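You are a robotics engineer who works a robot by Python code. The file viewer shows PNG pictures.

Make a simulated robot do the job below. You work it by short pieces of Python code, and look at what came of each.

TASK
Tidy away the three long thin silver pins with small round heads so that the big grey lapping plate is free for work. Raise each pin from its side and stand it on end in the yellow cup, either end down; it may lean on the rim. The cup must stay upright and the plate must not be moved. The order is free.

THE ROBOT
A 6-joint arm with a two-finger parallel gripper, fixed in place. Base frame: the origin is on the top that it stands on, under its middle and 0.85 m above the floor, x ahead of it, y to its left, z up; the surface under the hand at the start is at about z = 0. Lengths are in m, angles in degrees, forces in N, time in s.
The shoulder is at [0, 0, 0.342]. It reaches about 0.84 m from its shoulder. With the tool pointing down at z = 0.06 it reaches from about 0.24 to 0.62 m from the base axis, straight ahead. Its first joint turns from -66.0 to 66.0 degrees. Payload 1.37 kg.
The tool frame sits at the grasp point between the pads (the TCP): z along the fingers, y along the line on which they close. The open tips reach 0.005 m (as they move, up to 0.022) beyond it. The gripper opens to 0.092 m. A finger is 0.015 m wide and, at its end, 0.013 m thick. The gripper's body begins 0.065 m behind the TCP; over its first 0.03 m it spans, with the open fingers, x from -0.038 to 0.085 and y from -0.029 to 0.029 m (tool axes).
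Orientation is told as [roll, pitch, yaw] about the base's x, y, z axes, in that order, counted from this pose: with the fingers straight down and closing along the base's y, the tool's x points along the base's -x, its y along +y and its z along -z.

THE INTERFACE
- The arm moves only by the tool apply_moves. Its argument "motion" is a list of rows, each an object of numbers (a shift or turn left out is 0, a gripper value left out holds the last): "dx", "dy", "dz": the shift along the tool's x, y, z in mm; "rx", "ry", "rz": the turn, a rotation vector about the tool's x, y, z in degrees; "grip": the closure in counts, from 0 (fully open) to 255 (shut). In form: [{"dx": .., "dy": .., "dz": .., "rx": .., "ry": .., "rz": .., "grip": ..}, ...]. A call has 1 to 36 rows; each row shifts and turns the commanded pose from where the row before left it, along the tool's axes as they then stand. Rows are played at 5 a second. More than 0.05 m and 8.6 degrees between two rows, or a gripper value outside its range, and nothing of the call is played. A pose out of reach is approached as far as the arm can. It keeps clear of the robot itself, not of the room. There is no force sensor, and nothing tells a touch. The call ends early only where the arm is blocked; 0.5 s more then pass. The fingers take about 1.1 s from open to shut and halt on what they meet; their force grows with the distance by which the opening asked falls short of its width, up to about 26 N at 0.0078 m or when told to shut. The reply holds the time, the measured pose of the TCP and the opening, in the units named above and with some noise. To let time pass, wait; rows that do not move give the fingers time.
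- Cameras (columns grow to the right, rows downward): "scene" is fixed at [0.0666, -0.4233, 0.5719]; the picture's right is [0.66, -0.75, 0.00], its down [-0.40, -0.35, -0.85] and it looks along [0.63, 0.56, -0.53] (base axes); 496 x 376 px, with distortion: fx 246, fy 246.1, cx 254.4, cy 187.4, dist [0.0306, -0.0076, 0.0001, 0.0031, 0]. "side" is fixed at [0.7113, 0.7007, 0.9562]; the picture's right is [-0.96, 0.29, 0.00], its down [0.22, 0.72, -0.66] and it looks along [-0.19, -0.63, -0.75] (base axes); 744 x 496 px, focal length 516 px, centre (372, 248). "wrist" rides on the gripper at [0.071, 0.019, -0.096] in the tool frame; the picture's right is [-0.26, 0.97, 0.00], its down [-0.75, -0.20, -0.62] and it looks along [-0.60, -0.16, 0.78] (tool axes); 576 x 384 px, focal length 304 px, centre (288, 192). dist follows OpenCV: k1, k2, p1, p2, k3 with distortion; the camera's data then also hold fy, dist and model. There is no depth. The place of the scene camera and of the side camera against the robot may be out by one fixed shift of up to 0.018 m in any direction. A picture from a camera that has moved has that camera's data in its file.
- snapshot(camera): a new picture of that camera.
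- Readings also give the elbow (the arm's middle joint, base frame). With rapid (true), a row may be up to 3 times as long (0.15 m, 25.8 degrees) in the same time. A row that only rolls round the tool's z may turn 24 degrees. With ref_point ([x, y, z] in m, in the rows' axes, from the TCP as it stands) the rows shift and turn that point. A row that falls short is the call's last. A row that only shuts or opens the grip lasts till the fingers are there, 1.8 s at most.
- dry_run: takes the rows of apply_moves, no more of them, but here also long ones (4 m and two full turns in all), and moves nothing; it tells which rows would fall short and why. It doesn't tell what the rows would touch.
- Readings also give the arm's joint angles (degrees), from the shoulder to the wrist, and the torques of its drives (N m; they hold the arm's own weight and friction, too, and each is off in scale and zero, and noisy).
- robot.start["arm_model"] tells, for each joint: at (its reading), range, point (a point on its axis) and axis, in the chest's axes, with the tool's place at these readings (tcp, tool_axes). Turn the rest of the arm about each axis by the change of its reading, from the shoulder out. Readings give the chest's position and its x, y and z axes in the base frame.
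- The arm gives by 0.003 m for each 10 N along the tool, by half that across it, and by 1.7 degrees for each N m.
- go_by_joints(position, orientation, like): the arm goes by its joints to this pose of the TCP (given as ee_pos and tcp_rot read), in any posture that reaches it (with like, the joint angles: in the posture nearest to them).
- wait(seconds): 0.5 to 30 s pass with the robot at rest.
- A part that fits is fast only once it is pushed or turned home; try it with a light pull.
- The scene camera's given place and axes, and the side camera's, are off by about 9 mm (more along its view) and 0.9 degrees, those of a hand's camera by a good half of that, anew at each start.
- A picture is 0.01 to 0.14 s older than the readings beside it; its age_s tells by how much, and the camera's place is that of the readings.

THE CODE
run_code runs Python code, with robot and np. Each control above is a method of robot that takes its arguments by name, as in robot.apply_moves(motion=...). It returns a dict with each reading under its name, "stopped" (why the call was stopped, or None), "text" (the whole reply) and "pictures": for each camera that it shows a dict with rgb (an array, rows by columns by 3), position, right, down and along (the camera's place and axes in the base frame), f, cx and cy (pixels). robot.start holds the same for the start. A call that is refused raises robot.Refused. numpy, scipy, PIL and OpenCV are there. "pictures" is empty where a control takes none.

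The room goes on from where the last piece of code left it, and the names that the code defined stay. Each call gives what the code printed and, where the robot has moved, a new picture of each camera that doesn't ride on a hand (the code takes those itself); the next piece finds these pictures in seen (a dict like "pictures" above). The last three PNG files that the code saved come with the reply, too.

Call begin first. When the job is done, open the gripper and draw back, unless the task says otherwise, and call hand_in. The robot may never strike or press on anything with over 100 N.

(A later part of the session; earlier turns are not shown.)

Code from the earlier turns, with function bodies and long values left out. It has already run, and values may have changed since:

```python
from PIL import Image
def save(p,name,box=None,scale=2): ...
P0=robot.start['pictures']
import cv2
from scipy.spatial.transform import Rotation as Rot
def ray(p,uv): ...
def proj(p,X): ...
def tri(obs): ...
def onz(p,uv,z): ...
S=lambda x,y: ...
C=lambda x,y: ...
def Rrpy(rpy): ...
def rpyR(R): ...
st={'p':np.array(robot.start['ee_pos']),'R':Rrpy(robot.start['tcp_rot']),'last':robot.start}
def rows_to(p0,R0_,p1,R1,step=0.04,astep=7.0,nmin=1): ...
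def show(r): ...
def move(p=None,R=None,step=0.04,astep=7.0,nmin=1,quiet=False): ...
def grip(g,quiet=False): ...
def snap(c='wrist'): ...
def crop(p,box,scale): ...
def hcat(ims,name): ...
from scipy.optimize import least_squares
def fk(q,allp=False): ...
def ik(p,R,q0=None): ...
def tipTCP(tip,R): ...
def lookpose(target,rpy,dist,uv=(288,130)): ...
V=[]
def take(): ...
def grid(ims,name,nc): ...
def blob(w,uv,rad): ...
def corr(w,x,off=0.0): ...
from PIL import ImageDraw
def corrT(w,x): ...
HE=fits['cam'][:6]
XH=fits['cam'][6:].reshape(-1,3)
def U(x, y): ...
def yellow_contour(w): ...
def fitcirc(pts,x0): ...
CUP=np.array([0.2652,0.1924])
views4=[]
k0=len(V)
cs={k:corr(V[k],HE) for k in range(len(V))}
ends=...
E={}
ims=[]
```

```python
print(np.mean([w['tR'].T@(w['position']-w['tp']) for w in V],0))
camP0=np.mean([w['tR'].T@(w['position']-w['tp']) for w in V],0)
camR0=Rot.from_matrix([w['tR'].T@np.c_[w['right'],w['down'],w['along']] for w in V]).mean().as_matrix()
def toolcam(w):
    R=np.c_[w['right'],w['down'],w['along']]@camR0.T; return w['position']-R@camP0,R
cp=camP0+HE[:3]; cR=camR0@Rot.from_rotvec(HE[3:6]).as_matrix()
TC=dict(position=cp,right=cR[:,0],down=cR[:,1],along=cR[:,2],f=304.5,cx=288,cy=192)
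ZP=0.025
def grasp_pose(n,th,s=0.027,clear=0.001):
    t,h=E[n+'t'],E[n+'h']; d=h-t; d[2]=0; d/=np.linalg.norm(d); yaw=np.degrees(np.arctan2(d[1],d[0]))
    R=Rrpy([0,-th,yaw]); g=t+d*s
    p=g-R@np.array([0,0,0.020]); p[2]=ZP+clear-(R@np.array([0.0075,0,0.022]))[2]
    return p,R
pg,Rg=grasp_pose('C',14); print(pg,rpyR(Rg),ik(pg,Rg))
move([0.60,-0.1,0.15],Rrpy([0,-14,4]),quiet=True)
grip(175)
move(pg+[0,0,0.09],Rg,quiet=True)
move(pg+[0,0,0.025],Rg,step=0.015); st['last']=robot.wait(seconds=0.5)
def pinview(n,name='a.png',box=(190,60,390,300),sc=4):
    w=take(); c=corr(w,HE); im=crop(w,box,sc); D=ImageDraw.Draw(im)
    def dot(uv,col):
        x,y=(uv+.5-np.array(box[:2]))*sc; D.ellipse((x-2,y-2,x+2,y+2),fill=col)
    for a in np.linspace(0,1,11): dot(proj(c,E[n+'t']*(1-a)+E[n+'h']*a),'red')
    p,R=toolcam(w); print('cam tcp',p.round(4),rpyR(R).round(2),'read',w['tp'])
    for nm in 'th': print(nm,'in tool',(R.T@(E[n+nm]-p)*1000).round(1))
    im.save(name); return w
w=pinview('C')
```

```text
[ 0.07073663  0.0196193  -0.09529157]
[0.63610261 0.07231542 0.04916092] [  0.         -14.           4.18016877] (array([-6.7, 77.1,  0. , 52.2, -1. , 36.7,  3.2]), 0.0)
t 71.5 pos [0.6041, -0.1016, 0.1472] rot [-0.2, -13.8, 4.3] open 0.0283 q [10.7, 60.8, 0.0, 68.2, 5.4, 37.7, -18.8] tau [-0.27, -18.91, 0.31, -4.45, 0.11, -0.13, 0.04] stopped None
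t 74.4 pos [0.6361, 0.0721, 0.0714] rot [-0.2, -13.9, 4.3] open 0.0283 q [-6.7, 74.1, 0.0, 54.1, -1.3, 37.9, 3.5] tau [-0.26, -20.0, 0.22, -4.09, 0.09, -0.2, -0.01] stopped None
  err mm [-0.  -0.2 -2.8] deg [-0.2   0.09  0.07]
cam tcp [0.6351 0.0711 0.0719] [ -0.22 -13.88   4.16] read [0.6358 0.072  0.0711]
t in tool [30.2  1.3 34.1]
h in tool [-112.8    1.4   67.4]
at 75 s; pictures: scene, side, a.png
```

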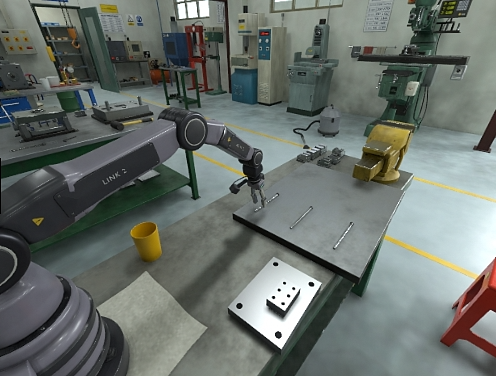

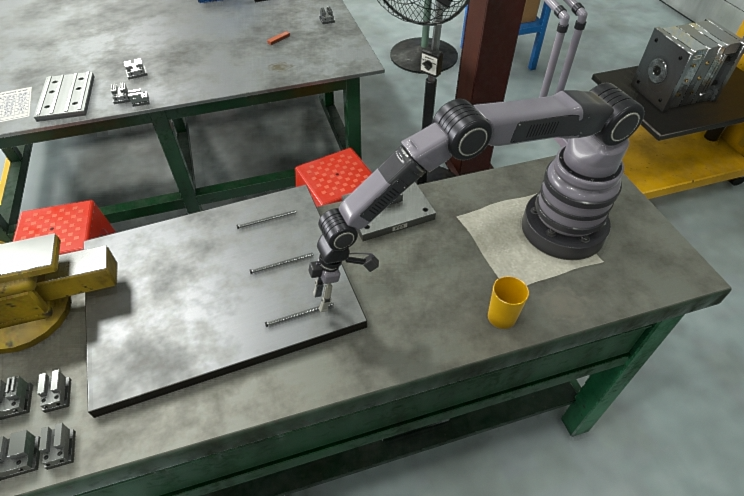

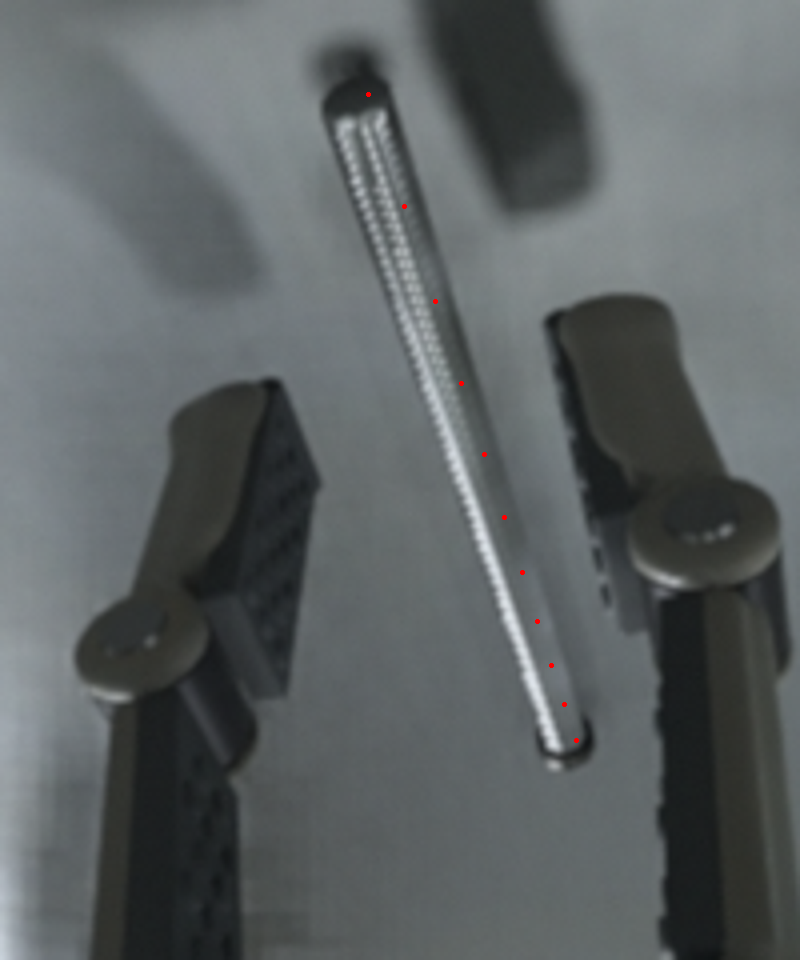

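```python
grip(200)
move(pg+[0,0,0.010],step=0.005)
def step_down(n,dz=0.001):
    for i in range(n):
        r=move(st['p']-[0,0,dz],quiet=True); w=snap('wrist'); p,R=toolcam(w)
        print('cmd',round(st['p'][2],4),'read',r['ee_pos'],'cam',p.round(4),r['tcp_rot'],'tau',r['joint torques'],r['opening'])
step_down(6)
w=pinview('C',box=(210,50,370,260),sc=5)
```

```text
t 75.6 pos [0.6358, 0.072, 0.0711] rot [-0.2, -13.9, 4.3] open 0.0195 q [-6.7, 74.1, 0.0, 54.2, -1.3, 37.9, 3.5] tau [-0.33, -20.16, 0.24, -4.63, 0.11, -0.14, 0.0] stopped None
t 76.6 pos [0.6376, 0.0718, 0.0568] rot [-0.2, -13.9, 4.3] open 0.0195 q [-6.6, 76.3, 0.0, 52.3, -1.3, 37.6, 3.4] tau [-0.5, -19.59, 0.22, -4.56, 0.04, -0.18, 0.06] stopped None
  err mm [ 1.5 -0.5 -2.4] deg [-0.2   0.09  0.07]
cmd 0.0582 read [0.6376, 0.0717, 0.0558] cam [0.6382 0.0722 0.0559] [-0.2, -13.9, 4.3] tau [-0.2, -19.91, 0.27, -4.91, 0.07, -0.12, 0.02] 0.0195
cmd 0.0572 read [0.6374, 0.0737, 0.055] cam [0.6369 0.0722 0.0543] [-0.2, -13.9, 4.3] tau [-0.71, -19.96, 0.13, -4.07, -0.03, -0.2, 0.09] 0.0195
cmd 0.0562 read [0.6363, 0.0719, 0.0541] cam [0.6362 0.0716 0.0525] [-0.2, -13.8, 4.3] tau [-0.29, -20.1, 0.3, -4.85, 0.08, -0.18, 0.01] 0.0195
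cmd 0.0552 read [0.6371, 0.0719, 0.0533] cam [0.6378 0.0719 0.0511] [-0.2, -13.8, 4.3] tau [-0.06, -20.14, 0.12, -4.67, 0.16, -0.13, -0.01] 0.0195
cmd 0.0542 read [0.6367, 0.0718, 0.0516] cam [0.6378 0.07   0.0507] [-0.2, -13.8, 4.3] tau [-0.17, -20.07, 0.15, -4.78, 0.08, -0.17, 0.05] 0.0195
cmd 0.0532 read [0.6371, 0.0713, 0.0526] cam [0.6373 0.0726 0.05  ] [-0.2, -13.9, 4.3] tau [0.3, -19.61, 0.25, -3.87, 0.12, -0.19, 0.01] 0.0195
cam tcp [0.6373 0.0726 0.05  ] [ -0.21 -13.89   4.15] read [0.6371 0.0713 0.0526]
t in tool [27.2 -0.2 12.3]
h in tool [-115.8    0.    45.6]
at 79 s; pictures: scene, side, a.png
```

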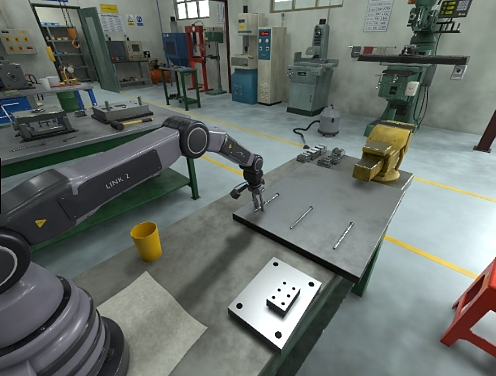

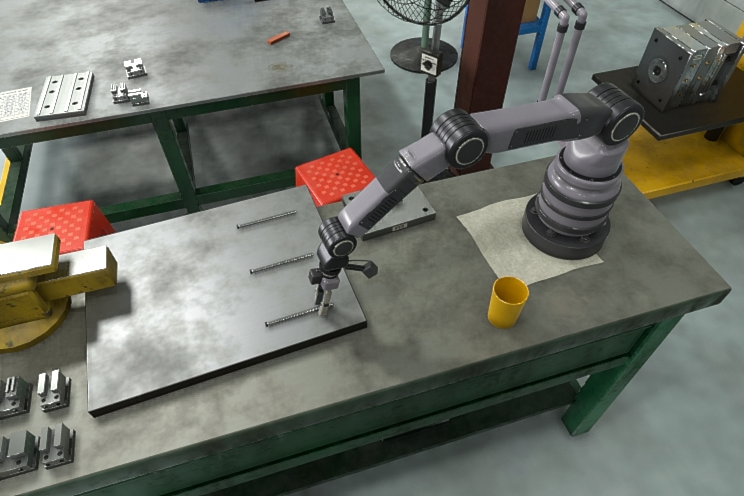

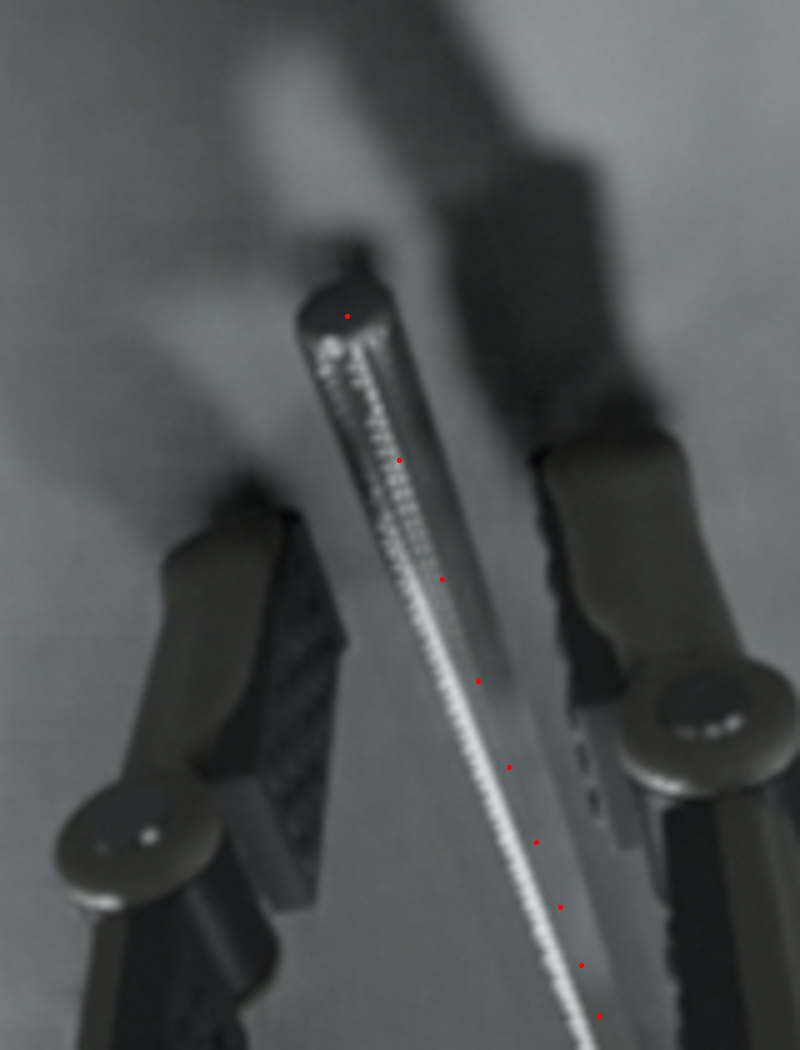

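```python
def gray(w): return cv2.cvtColor(np.asarray(w['rgb']).astype(np.uint8),cv2.COLOR_RGB2GRAY).astype(np.float32)
def track(w0,w1,uv,h=13,s=10):
    u,v=int(uv[0]),int(uv[1]); up=lambda a:cv2.resize(a,None,fx=8,fy=8,interpolation=cv2.INTER_CUBIC)
    T=up(gray(w0)[v-h:v+h,u-h:u+h]); I=up(gray(w1)[v-h-s:v+h+s,u-h-s:u+h+s])
    _,mx,_,loc=cv2.minMaxLoc(cv2.matchTemplate(I,T,cv2.TM_CCOEFF_NORMED)); return np.array(loc)/8-s
def step_down(n,uv,dz=0.001):
    w0=snap('wrist'); prev=0
    for i in range(n):
        move(st['p']-[0,0,dz],quiet=True); r=robot.wait(seconds=0.5); st['last']=r; w=snap('wrist'); p,R=toolcam(w); d=track(w0,w,uv)
        print('cmd',round(st['p'][2],4),'read',r['ee_pos'],'cam',p.round(4),r['tcp_rot'],'tau',r['joint torques'][1::2],r['opening'],'px',d)
        if d[1]-prev<0.45*dz*1000: print('stall'); break
        prev=d[1]
step_down(4,(279,114))
w=pinview('C',box=(210,50,370,260),sc=5)
```

```text
cmd 0.0522 read [0.6371, 0.0712, 0.0525] cam [0.6373 0.0726 0.05  ] [-0.1, -13.9, 4.3] tau [-18.24, -3.96, -0.13] 0.0195 px [-5.375  1.125]
cmd 0.0512 read [0.6371, 0.0712, 0.0525] cam [0.6373 0.0725 0.05  ] [-0.1, -13.8, 4.3] tau [-16.81, -3.81, -0.18] 0.0195 px [-5.5    1.125]
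stall
cam tcp [0.6373 0.0725 0.05  ] [ -0.11 -13.86   4.12] read [0.6371 0.0712 0.0525]
t in tool [27.1 -0.1 12.2]
h in tool [-1.159e+02  1.000e-01  4.550e+01]
at 81 s; pictures: scene, side, a.png
```

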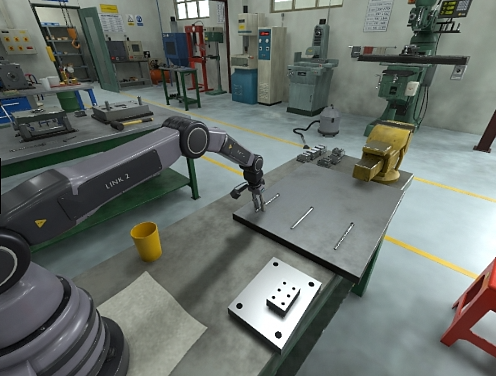

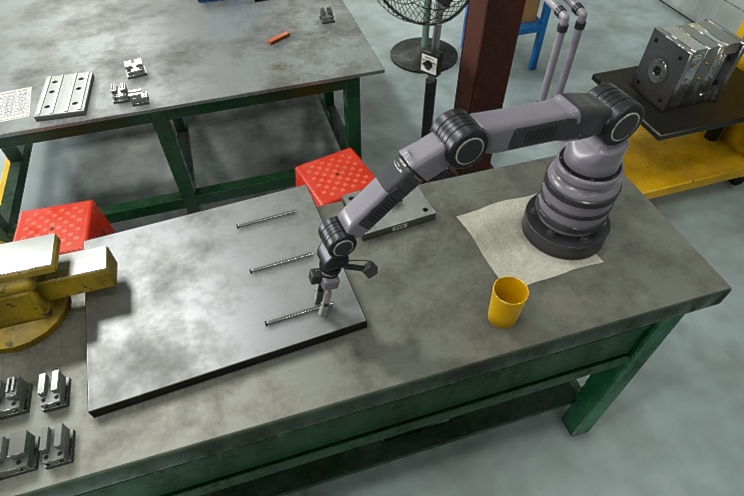

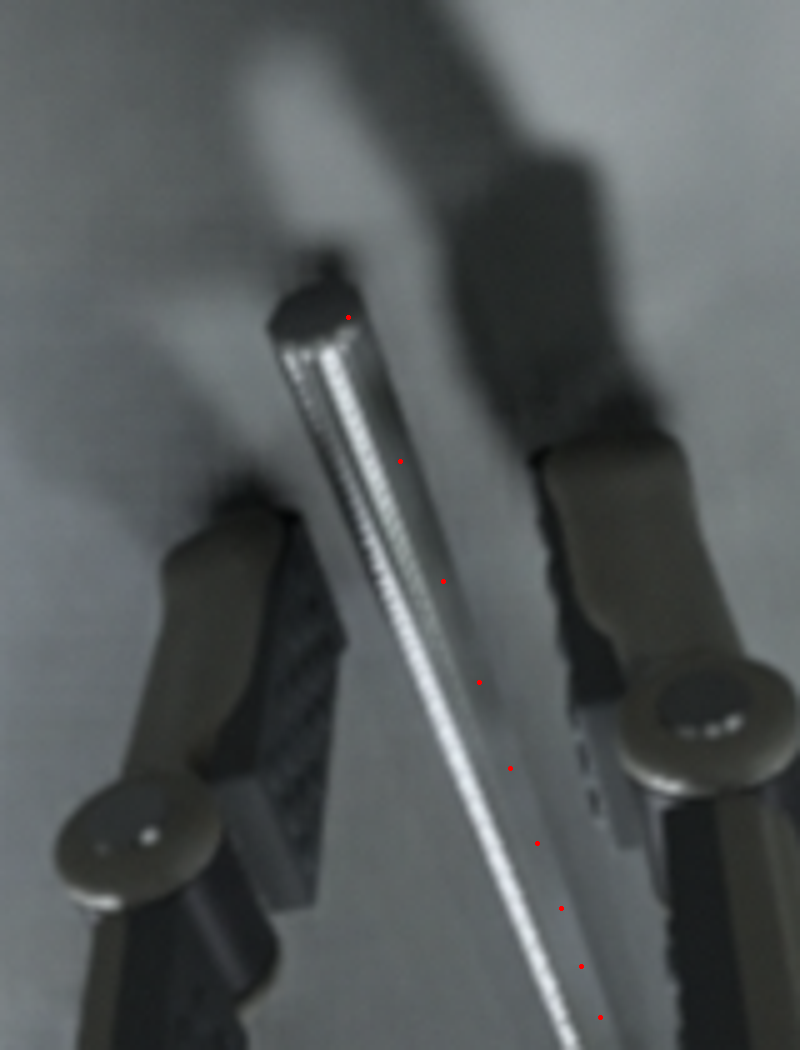

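```python
r=move([st['p'][0],st['p'][1],0.0548]); st['last']=robot.wait(seconds=1.0); show(st['last'])
s1=snap('side'); s0=P0['side']
for n,uv in dict(corner1=(366,323),corner2=(92,412),corner3=(306,187),Ah=(238,226),At=(296,212),Bh=(251,272),Ch=(267,324),cup=(510,290)).items():
    print(n,track(s0,s1,uv,h=7,s=5))
w=pinview('C',box=(210,50,370,260),sc=5)
hcat([crop(s0,(220,190,380,340),5),crop(s1,(220,190,380,340),5)],'b.png')
```

```text
t 81.7 pos [0.6367, 0.0723, 0.0525] rot [-0.2, -13.8, 4.3] open 0.0195 q [-6.7, 77.1, 0.0, 51.6, -1.3, 37.5, 3.4] tau [-0.57, -20.76, 0.24, -4.2, -0.04, -0.18, 0.12] stopped None
  err mm [ 0.6 -0.  -2.3] deg [-0.21  0.19  0.07]
t 82.7 pos [0.6369, 0.0723, 0.0528] rot [-0.2, -13.9, 4.3] open 0.0195 q [-6.7, 77.1, 0.0, 51.6, -1.3, 37.5, 3.4] tau [-0.46, -20.24, 0.24, -4.53, 0.06, -0.13, 0.05] stopped None
corner1 [-0.125 -0.125]
corner2 [0. 0.]
corner3 [0. 0.]
Ah [-0.25 -0.5 ]
At [-1.625 -0.125]
Bh [-0.25  -0.625]
Ch [-0.25  -0.875]
cup [0.125 0.25 ]
cam tcp [0.6373 0.0723 0.0506] [ -0.22 -13.86   4.21] read [0.6369 0.0723 0.0528]
t in tool [27.2  0.2 12.9]
h in tool [-115.8    0.2   46.1]
at 83 s; pictures: scene, side, a.png, b.png
```

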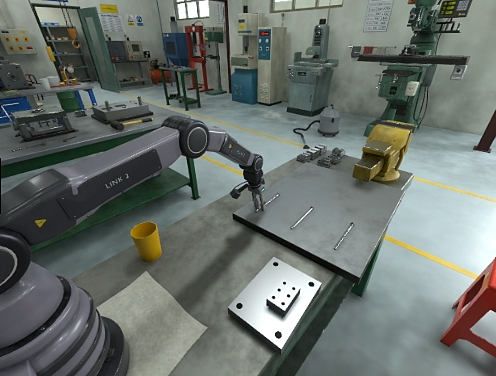

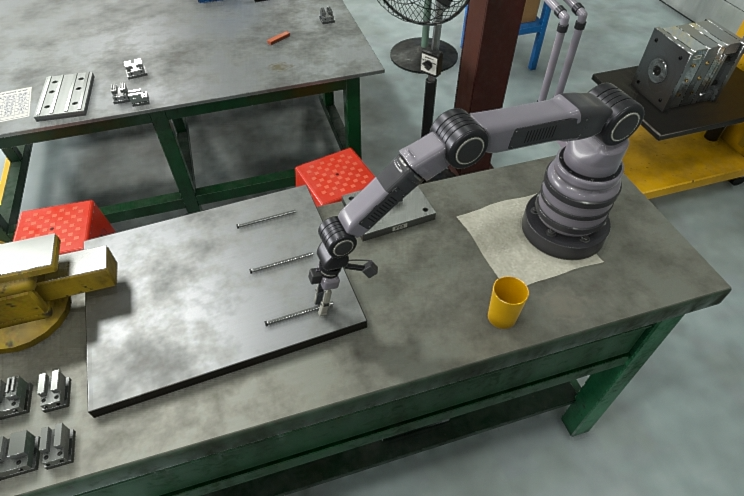

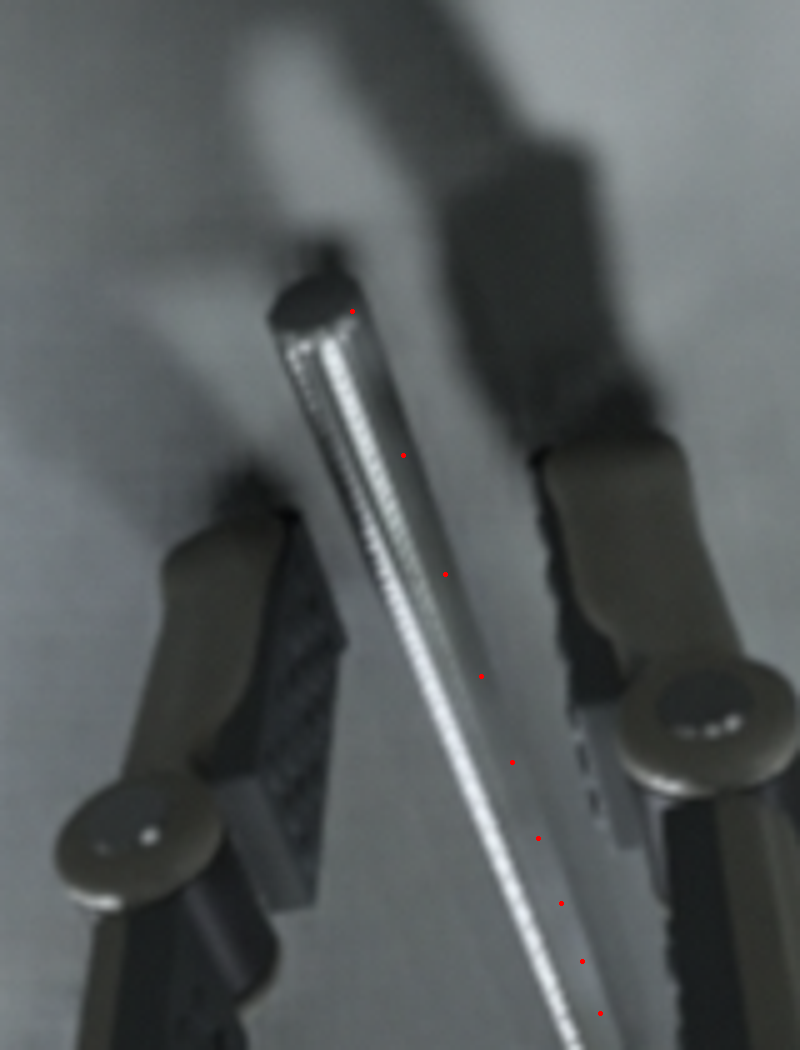

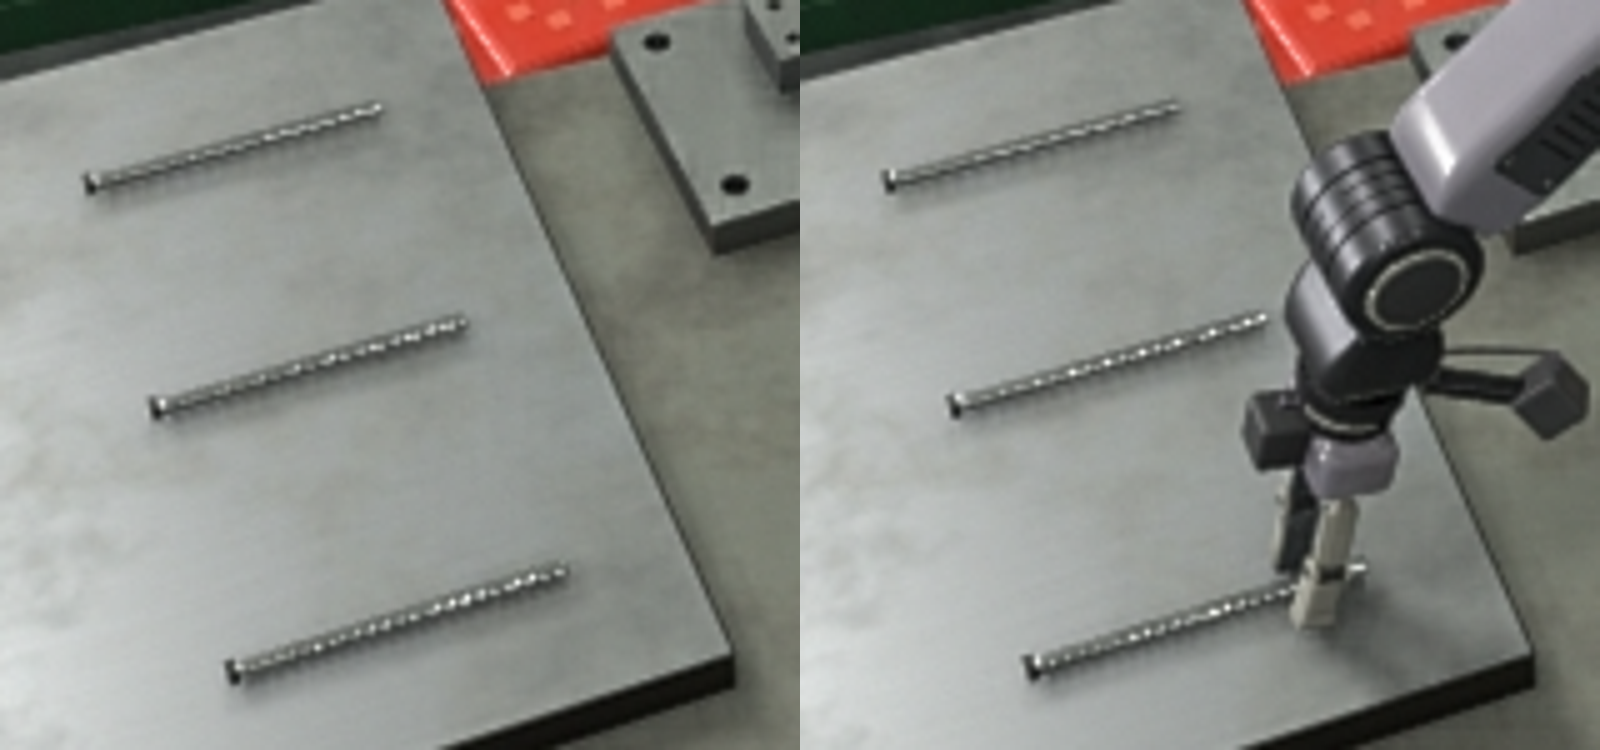

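```python
for k in E: E[k]=E[k]+np.array([0,-0.002,0])
move(st['p']+[0,-0.002,0.0])
grip(222); r=grip(255); st['last']=robot.wait(seconds=0.5); show(st['last'])
wa=take()
move(st['p']+[0,0,0.008],step=0.003,quiet=True)
move(st['p']+[0,0,0.04],step=0.01); st['last']=robot.wait(seconds=0.5); show(st['last'])
wb=take()
hcat([crop(wa,(210,70,370,300),4),crop(wb,(210,70,370,300),4)],'a.png')
crop(snap('side'),(240,220,400,340),6).save('b.png')
```

```text
t 83.1 pos [0.6371, 0.0697, 0.0515] rot [-0.2, -13.9, 4.3] open 0.0195 q [-6.5, 77.0, 0.0, 51.7, -1.3, 37.4, 3.3] tau [0.19, -19.72, 0.19, -4.6, 0.13, -0.08, 0.04] stopped None
  err mm [ 1.  -0.6 -3.3] deg [-0.2   0.09  0.07]
t 83.9 pos [0.6371, 0.0696, 0.0514] rot [-0.2, -13.9, 4.3] open 0.0118 q [-6.5, 77.0, 0.0, 51.7, -1.3, 37.4, 3.3] tau [-0.09, -20.36, 0.19, -4.4, 0.06, -0.12, 0.05] stopped None
t 84.9 pos [0.6371, 0.0696, 0.0514] rot [-0.2, -13.9, 4.3] open 0.0114 q [-6.5, 77.0, 0.0, 51.7, -1.3, 37.4, 3.3] tau [-0.23, -20.18, 0.19, -4.3, 0.0, -0.17, 0.07] stopped None
t 85.4 pos [0.6371, 0.0696, 0.0514] rot [-0.2, -13.9, 4.3] open 0.0114 q [-6.5, 77.0, 0.0, 51.8, -1.3, 37.4, 3.3] tau [-0.17, -20.32, 0.25, -4.58, 0.06, -0.12, 0.04] stopped None
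t 87.8 pos [0.6356, 0.0695, 0.1009] rot [-0.2, -13.8, 4.3] open 0.0114 q [-6.6, 70.9, 0.0, 55.2, -1.2, 40.1, 3.2] tau [-0.46, -20.34, 0.27, -5.01, 0.01, -0.12, 0.1] stopped None
  err mm [-0.5 -0.8 -1.9] deg [-0.21  0.19  0.07]
t 88.3 pos [0.6357, 0.0697, 0.1007] rot [-0.2, -13.8, 4.3] open 0.0114 q [-6.6, 70.9, 0.0, 55.2, -1.2, 40.1, 3.2] tau [-0.14, -20.49, 0.09, -4.63, 0.05, -0.19, 0.04] stopped None
at 88 s; pictures: scene, side, a.png, b.png
```

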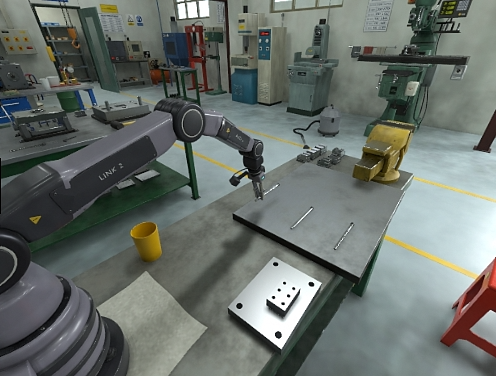

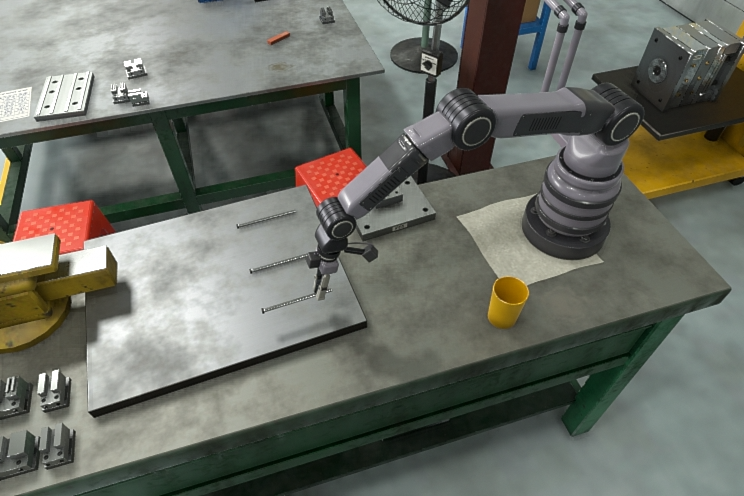

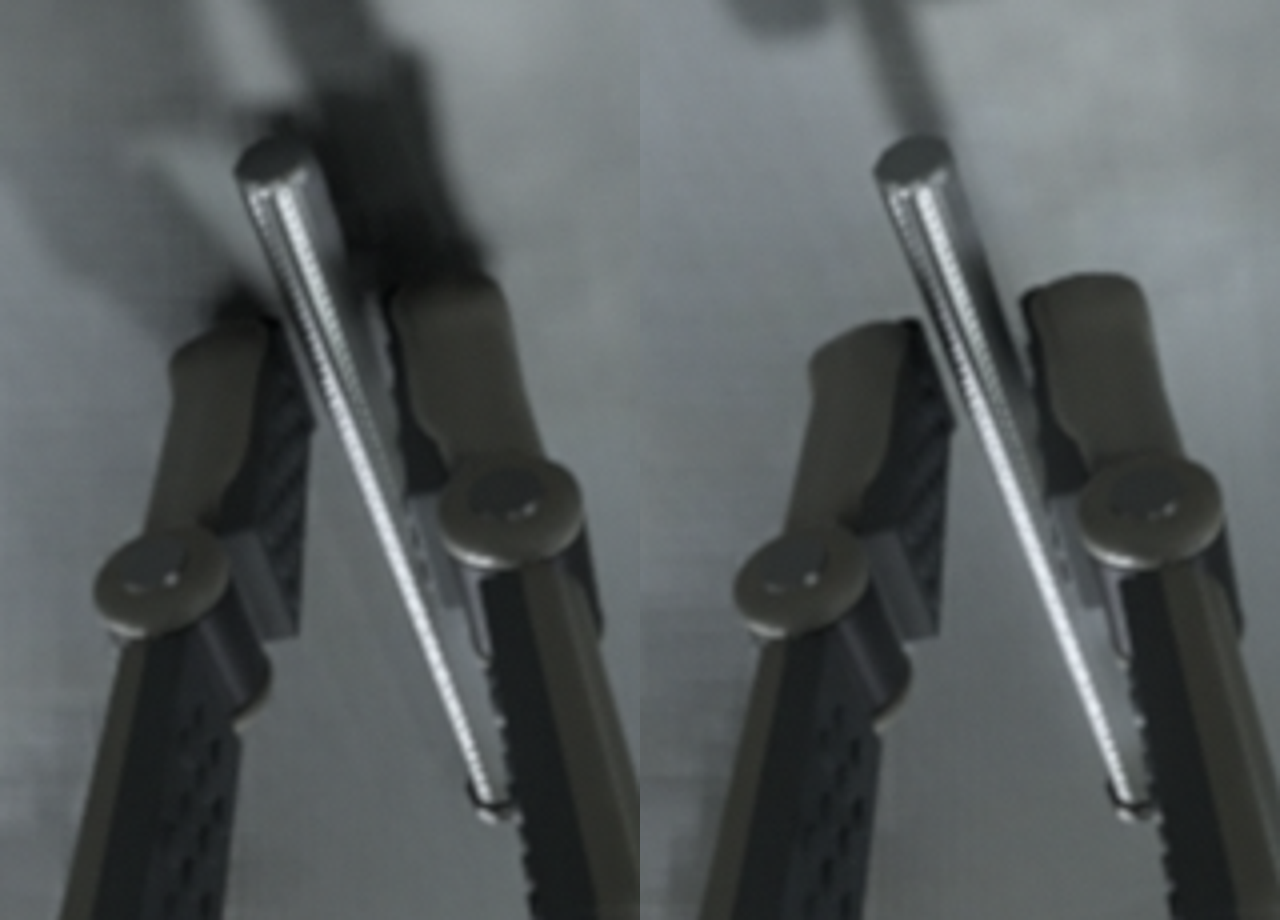

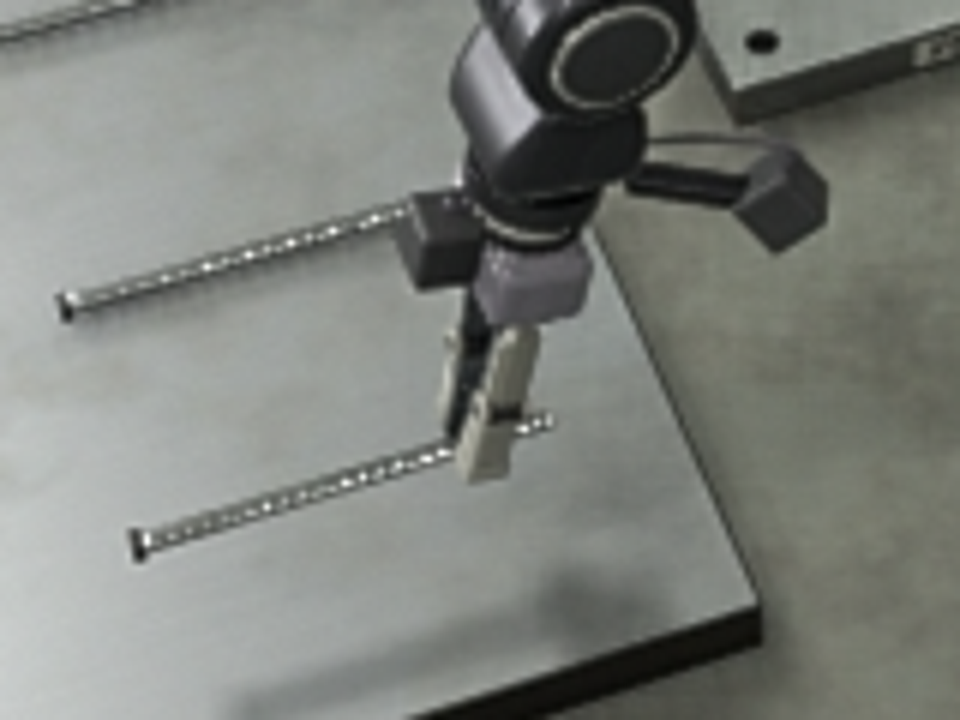

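```python
print(track(wa,wb,(278,111),h=9,s=4),track(wa,wb,(332,268),h=6,s=4))
S=lambda x,y:np.array((200+x/4-.5,150+y/4-.5)); C=lambda x,y:np.array((110+x/4-.5,150+y/4-.5))
E0={k:v+[0,0.002,0] for k,v in E.items()}
cal={'side':[(XH[0],S(829,130)),(XH[1],S(901,238)),(XH[2],S(667,307)),(XH[3],S(605,192)),(XH[4],S(770,144)),(XH[9],S(714,190)),(E0['Ah'],S(152,306)),(E0['At'],S(385,246)),(E0['Bh'],S(205,487)),(E0['Bt'],S(453,418)),(E0['Ch'],S(267,698)),(E0['Ct'],S(533,617)),(np.r_[CUP,0.0967],S(1243,562))],
'scene':[(XH[0],C(673,739)),(XH[1],C(517,623)),(XH[3],C(805,537)),(XH[4],C(692,614)),(XH[9],C(698,532)),(E0['Ah'],C(967,294)),(E0['At'],C(897,393)),(E0['Bh'],C(806,230)),(E0['Bt'],C(724,313)),(E0['Ch'],C(672,177)),(np.r_[CUP,0.0967],C(136,320)),(np.array([0.2242,0.1444,0.0005]),C(146,484))]}
def adj(p,x):
    o=dict(p);Rn=Rot.from_rotvec(x[3:]).as_matrix()@np.c_[p['right'],p['down'],p['along']];o['position']=p['position']+x[:3];o['right'],o['down'],o['along']=Rn.T;return o
FC={}
for c in cal:
    s=least_squares(lambda x:np.r_[np.concatenate([proj(adj(P0[c],x),X)-u for X,u in cal[c]]),x[:3]/0.03,x[3:]/0.03],np.zeros(6))
    FC[c]=adj(P0[c],s.x); print(c,s.x.round(4),np.sqrt(np.mean(s.fun[:-6]**2)))
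PIN={'t':np.array([0.0272,0,0.0129]),'h':np.array([-0.1158,0,0.0461])}
def pin_now(w=None):
    w=w or snap('wrist'); p,R=toolcam(w); p=(p+np.array(st['last']['ee_pos']))/2
    return p+R@PIN['t'],p+R@PIN['h']
t,h=pin_now(); print(t,h,'side px in crop',[(proj(FC['side'],X)+.5-[240,220])*6 for X in (t,h)], 'wrist',[(proj(TC,PIN[k])+.5-[210,70])*4 for k in 'th'])
az=np.degrees(np.arctan2(CUP[1],CUP[0])); uu=np.r_[-CUP/np.linalg.norm(CUP),0]; vv=np.cross([0,0,1],uu); zz=np.array([0,0,1.]); C3=np.r_[CUP,0]
def pin_pose(foot,axis,yaw):
    """head centre at foot, pin axis (head->tip) along axis; tool comes from azimuth yaw"""
    axis=np.array(axis,float)/np.linalg.norm(axis)
    a=PIN['t']-PIN['h'];a/=np.linalg.norm(a); y=np.array([0,1.,0]);y-=a*(a@y);y/=np.linalg.norm(y)
    Y=np.array([-np.sin(np.radians(yaw)),np.cos(np.radians(yaw)),0]);Y-=axis*(axis@Y);Y/=np.linalg.norm(Y)
    R=np.c_[axis,Y,np.cross(axis,Y)]@np.c_[a,y,np.cross(a,y)].T
    return np.array(foot)-R@PIN['h'],R
lean=lambda d,phi:np.sin(np.radians(phi))*d+np.cos(np.radians(phi))*zz
for f,phi in [(C3+zz*0.13,24),(C3-uu*0.01+zz*0.08,24),(C3-uu*0.016+zz*0.006,25)]:
    p,R=pin_pose(f,lean(uu,phi),az); print(p.round(3),rpyR(R).round(1),ik(p,R,[-36,40,0,90,0,80,0]))
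```

```text
[0.    0.625] [-0.125  0.   ]
side [ 0.0088  0.0027  0.0064  0.0095 -0.0047 -0.0083] 0.3014387000999073
scene [ 0.0083  0.0051  0.0008  0.0146 -0.0099  0.011 ] 0.20130272483297543
[0.61290556 0.06869929 0.08123756] [0.75931596 0.07929631 0.08314925] side px in crop [array([553.02903628, 416.57438108]), array([141.25002818, 542.31720971])] wrist [array([279.95626041, 169.69344136]), array([504.1553733 , 800.88411512])]
[0.238 0.173 0.25 ] [ 0.  52.9 36. ] (array([-36. ,  43. ,   0. , 103. ,   0. ,  86.9,  -0. ]), 0.0)
[0.247 0.179 0.2  ] [ 0.  52.9 36. ] (array([-36. ,  50.3,   0. , 100.5,  -0. ,  82.2,  -0. ]), 0.0)
[0.25  0.181 0.126] [-0.  51.9 36. ] (array([-36. ,  60.2,   0. ,  97.5,   0. ,  74.3,  -0. ]), 0.0)
at 88 s; pictures: none, as the robot has not moved
```

```python
PIN['h'][1]=-0.0015; PIN['t'][1]=-0.0003
move([0.56,0.08,0.22],Rrpy([0,0,6]),step=0.025,astep=4,quiet=True)
move([0.40,0.14,0.28],Rrpy([0,35,22]),step=0.025,astep=4,quiet=True)
p,R=pin_pose(C3+zz*0.125,lean(uu,24),az)
move(p,R,step=0.02,astep=4); st['last']=robot.wait(seconds=0.5)
def cupviews(segs=None,name='a.png',mark=True):
    w=take(); ims=[]
    segs=[pin_now(w)] if segs is None else segs
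    for pic,c,box,sc in [(w,corr(w,HE),(180,70,420,340),3),(snap('side'),FC['side'],(455,200,575,335),6),(snap('scene'),FC['scene'],(95,150,195,270),6.75)]:
        im=crop(pic,box,sc);D=ImageDraw.Draw(im)
        def dot(X,col):
            x,y=(proj(c,X)+.5-np.array(box[:2]))*sc; D.ellipse((x-1.5,y-1.5,x+1.5,y+1.5),fill=col)
        if mark:
            for t,h in segs: dot(t,'red');dot(h,'red')
            for a in np.linspace(0,2*np.pi,12,endpoint=False): dot(C3+[0.035*np.cos(a),0.035*np.sin(a),0.0967],'blue')
        ims.append(im)
    hcat(ims,name); return w
w=cupviews(); print(track(wb,w,(278,111),h=9,s=4),pin_now(w))
```

```text
t 94.8 pos [0.2394, 0.1728, 0.2436] rot [0.3, 53.2, 36.3] open 0.0001 q [-36.0, 44.0, 0.0, 102.9, 0.0, 86.4, -0.2] tau [-0.51, -14.09, 0.36, -2.67, -0.05, 0.48, 0.12] stopped None
  err mm [ 1.2 -0.6 -1.6] deg [-0.36  0.07 -0.09]
[ 4. -4.] (array([0.21795637, 0.15717557, 0.25759761]), array([0.26587161, 0.19104404, 0.12302019]))
at 95 s; pictures: scene, side
```

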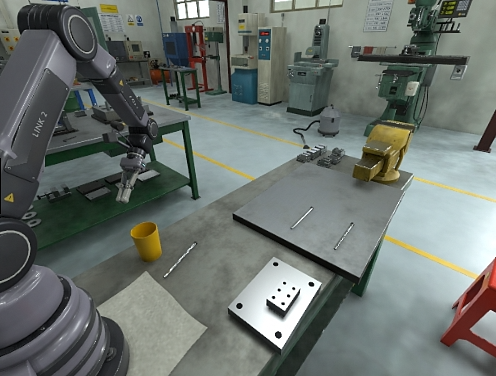

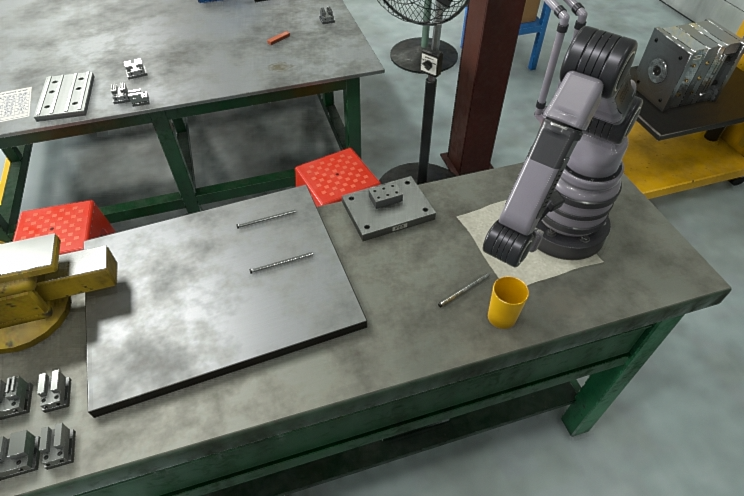

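```python
s1=snap('side'); c1=snap('scene'); st['last']=robot.wait(seconds=1.5); s2=snap('side'); c2=snap('scene')
print('cup',track(s0,s2,(505,312),h=14,s=5),track(P0['scene'],c2,(146,242),h=20,s=5),'pin',track(s1,s2,(442,304),h=7,s=5),track(s1,s2,(484,277),h=7,s=5))
print(tri([(FC['side'],(440,305)),(FC['scene'],(195,243))]),tri([(FC['side'],(487,275)),(FC['scene'],(164,276))]))
hcat([crop(s2,(420,240,550,340),6),crop(c2,(110,200,230,300),6)],'b.png')
crop(w,(0,0,576,384),2).save('c.png')
```

```text
cup [0. 0.] [0. 0.] pin [0. 0.] [0. 0.]
(array([0.3835, 0.1268, 0.0024]), [0.0001, 0.0001]) (array([0.2471, 0.0826, 0.0042]), [0.0003, 0.0003])
at 97 s; pictures: scene, side, b.png, c.png
```

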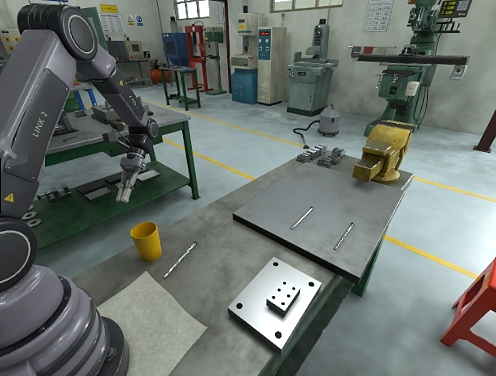

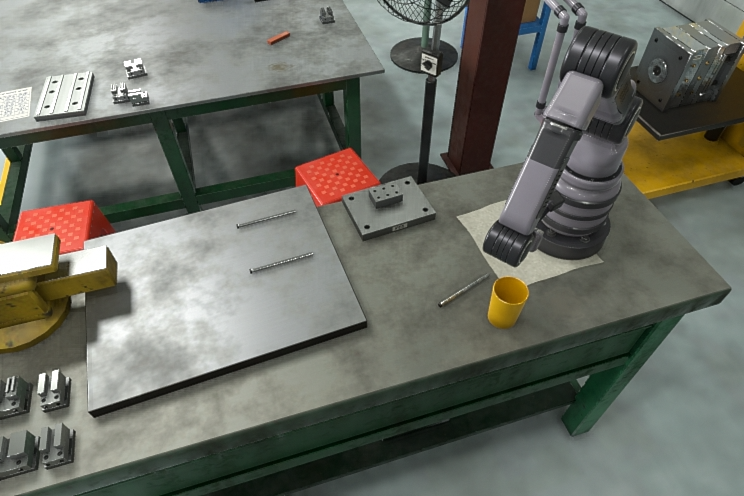

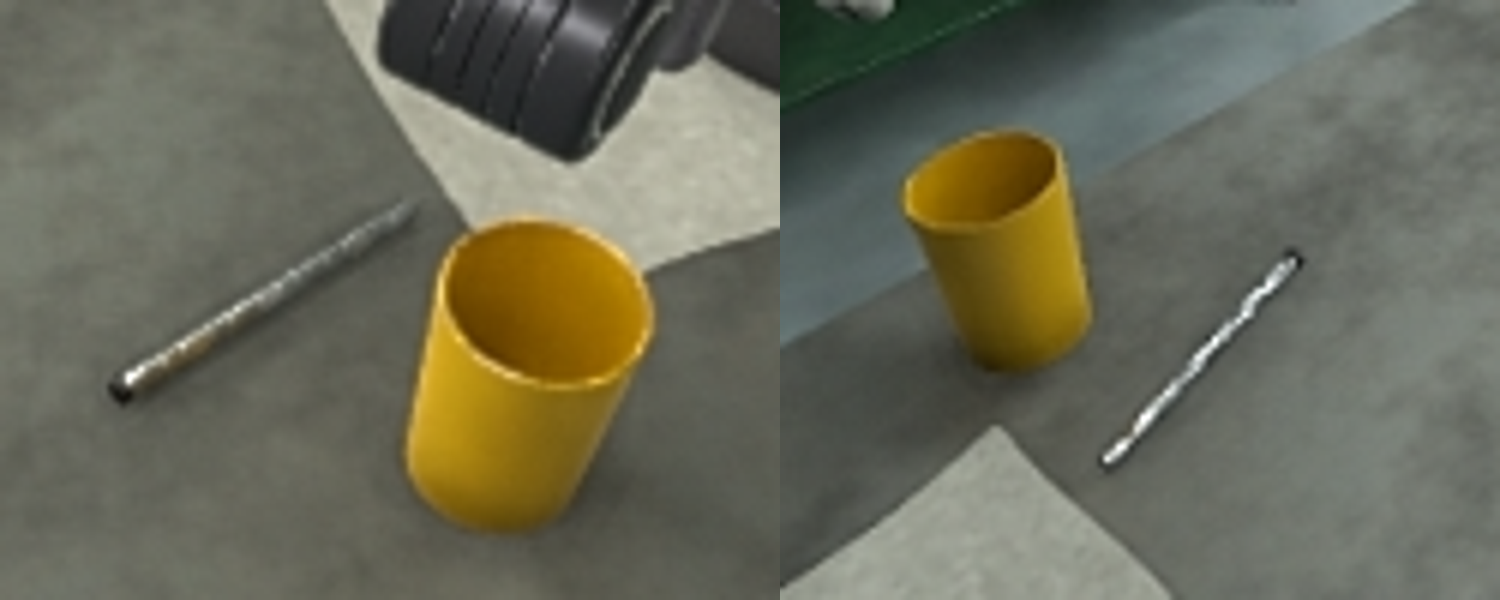

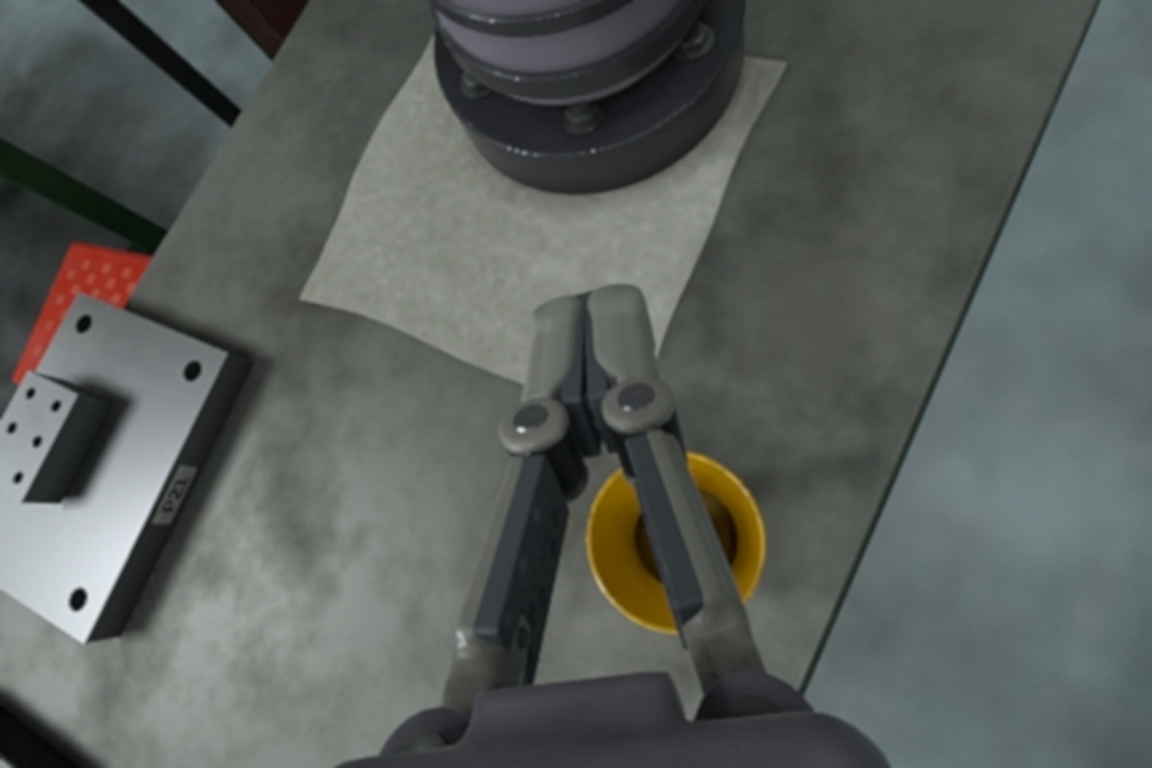

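```python
grip(0,quiet=True)
views5=[]
for tgt,rpy,dist,uv in [([0.315,0.105,0.005],[0,25,18],0.27,(288,170)),([0.315,0.105,0.005],[0,0,90],0.25,(288,170)),([0.315,0.105,0.005],[0,0,18],0.25,(288,140))]:
    p,R=lookpose(tgt,rpy,dist,uv); print(rpy,p.round(3),ik(p,R,[-20,40,0,110,0,40,0])); views5.append((p,R))
for th in (0,5,10):
    R=Rrpy([0,-th,18]); print(th,ik(tipTCP([0.271,0.090,0.001],R),R,[-20,60,0,110,0,10,0]))
```

```text
[0, 25, 18] [0.295 0.118 0.153] (array([-21. ,  43.6,   0. , 115.3,   1.8,  46.1,   1.5]), 0.0)
[0, 0, 90] [0.3   0.039 0.116] (array([ -7.5,  41.5,   0. , 136.2,  -0. ,   2.3, -82.5]), 0.0)
[0, 0, 18] [0.268 0.1   0.129] (array([-20.5,  38.5,   0. , 139.7,  -0. ,   1.8,   2.5]), 0.0)
0 (array([-18.4,  59.6,   0. , 134.5,   0. , -14.1,   0.4]), 0.0)
5 (array([-1.84e+01,  6.03e+01,  0.00e+00,  1.38e+02,  1.00e-01, -2.34e+01,
        3.00e-01]), 0.0)
10 (array([-1.840e+01,  6.180e+01,  0.000e+00,  1.413e+02,  1.000e-01,
       -3.300e+01,  3.000e-01]), 0.0)
at 99 s; pictures: scene, side
```

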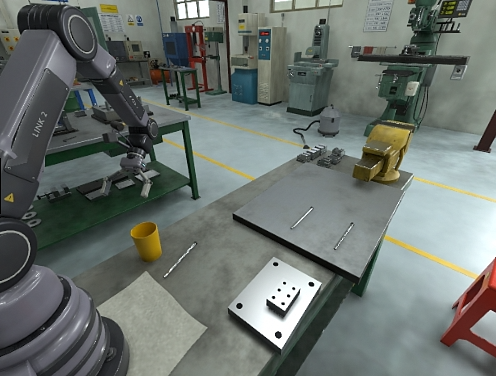

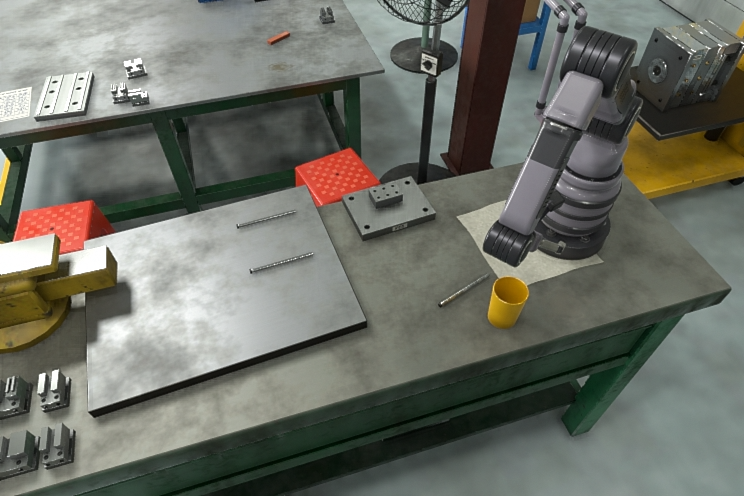

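```python
views5=[]
for tgt,rpy,dist,uv in [([0.315,0.105,0.005],[0,25,18],0.29,(288,170)),([0.315,0.105,0.005],[-20,10,70],0.29,(288,170)),([0.315,0.105,0.005],[20,10,-50],0.30,(288,170))]:
    p,R=lookpose(tgt,rpy,dist,uv); print(rpy,p.round(3),ik(p,R,[-20,40,0,110,0,40,0])); views5.append((p,R))
views5=[]
for tgt,rpy,dist,uv in [([0.315,0.105,0.005],[0,25,18],0.29,(288,170)),([0.315,0.105,0.005],[18,5,80],0.29,(288,170)),([0.315,0.105,0.005],[-18,5,-50],0.30,(288,170))]:
    p,R=lookpose(tgt,rpy,dist,uv); print(rpy,p.round(3),ik(p,R,[-20,40,0,110,0,40,0])); views5.append((p,R))
```

```text
[0, 25, 18] [0.291 0.12  0.173] (array([-21.5,  40.5,   0. , 116. ,   1.9,  48.5,   1.8]), 0.0)
[-20, 10, 70] [0.228 0.069 0.147] (array([-34.6,  37.5,   0. , 147. , -84.3,  22.2,  50. ]), 10.44)
[20, 10, -50] [0.249 0.135 0.17 ] (array([-17.1,  30.9,   0. , 147. , 111.8,  18.1, -43.5]), 6.24)
[0, 25, 18] [0.291 0.12  0.173] (array([-21.5,  40.5,   0. , 116. ,   1.9,  48.5,   1.8]), 0.0)
[18, 5, 80] [0.326 0.027 0.156] (array([-4.800e+00,  4.130e+01,  0.000e+00,  1.176e+02, -1.000e-01,
        3.980e+01, -7.430e+01]), 0.0)
[-18, 5, -50] [0.316 0.211 0.151] (array([-32.5,  46.4,   0. , 105.2,   3.3,  47. ,  79.1]), 0.0)
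at 99 s; pictures: none, as the robot has not moved
```

```python
views5[2]=(views5[2][0]+[0.01,0,0.03],views5[2][1])
k0=len(V)
for i in (2,0,1):
    move(*views5[i]); st['last']=robot.wait(seconds=0.5); take()
hcat([crop(w,(150,60,450,300),2.2) for w in V[k0:]],'a.png'); print(k0)
```

```text
t 101.5 pos [0.3272, 0.2117, 0.1782] rot [-18.4, 4.8, -50.2] open 0.0916 q [-31.9, 43.9, 0.0, 102.4, 2.5, 52.7, 79.5] tau [-0.54, -14.45, 0.18, -3.09, -0.01, 0.2, 0.04] stopped None
  err mm [ 1.3  0.6 -2.5] deg [-0.41  0.18 -0.17]
t 104.4 pos [0.2907, 0.1197, 0.1702] rot [0.1, 25.2, 18.2] open 0.0916 q [-21.4, 40.9, 0.0, 115.7, 1.9, 48.5, 1.7] tau [-0.49, -13.63, 0.07, -2.07, -0.02, 0.25, 0.08] stopped None
  err mm [-0.2  0.1 -2.7] deg [0.02 0.22 0.16]
t 107.2 pos [0.3263, 0.0281, 0.1555] rot [18.0, 5.3, 80.1] open 0.0916 q [-5.1, 41.5, 0.0, 117.2, -0.4, 40.2, -74.0] tau [-0.77, -13.36, 0.2, -1.95, -0.02, 0.18, 0.12] stopped None
  err mm [ 0.3  0.9 -0.5] deg [-0.3   0.05  0.1 ]
31
at 108 s; pictures: scene, side, a.png
```

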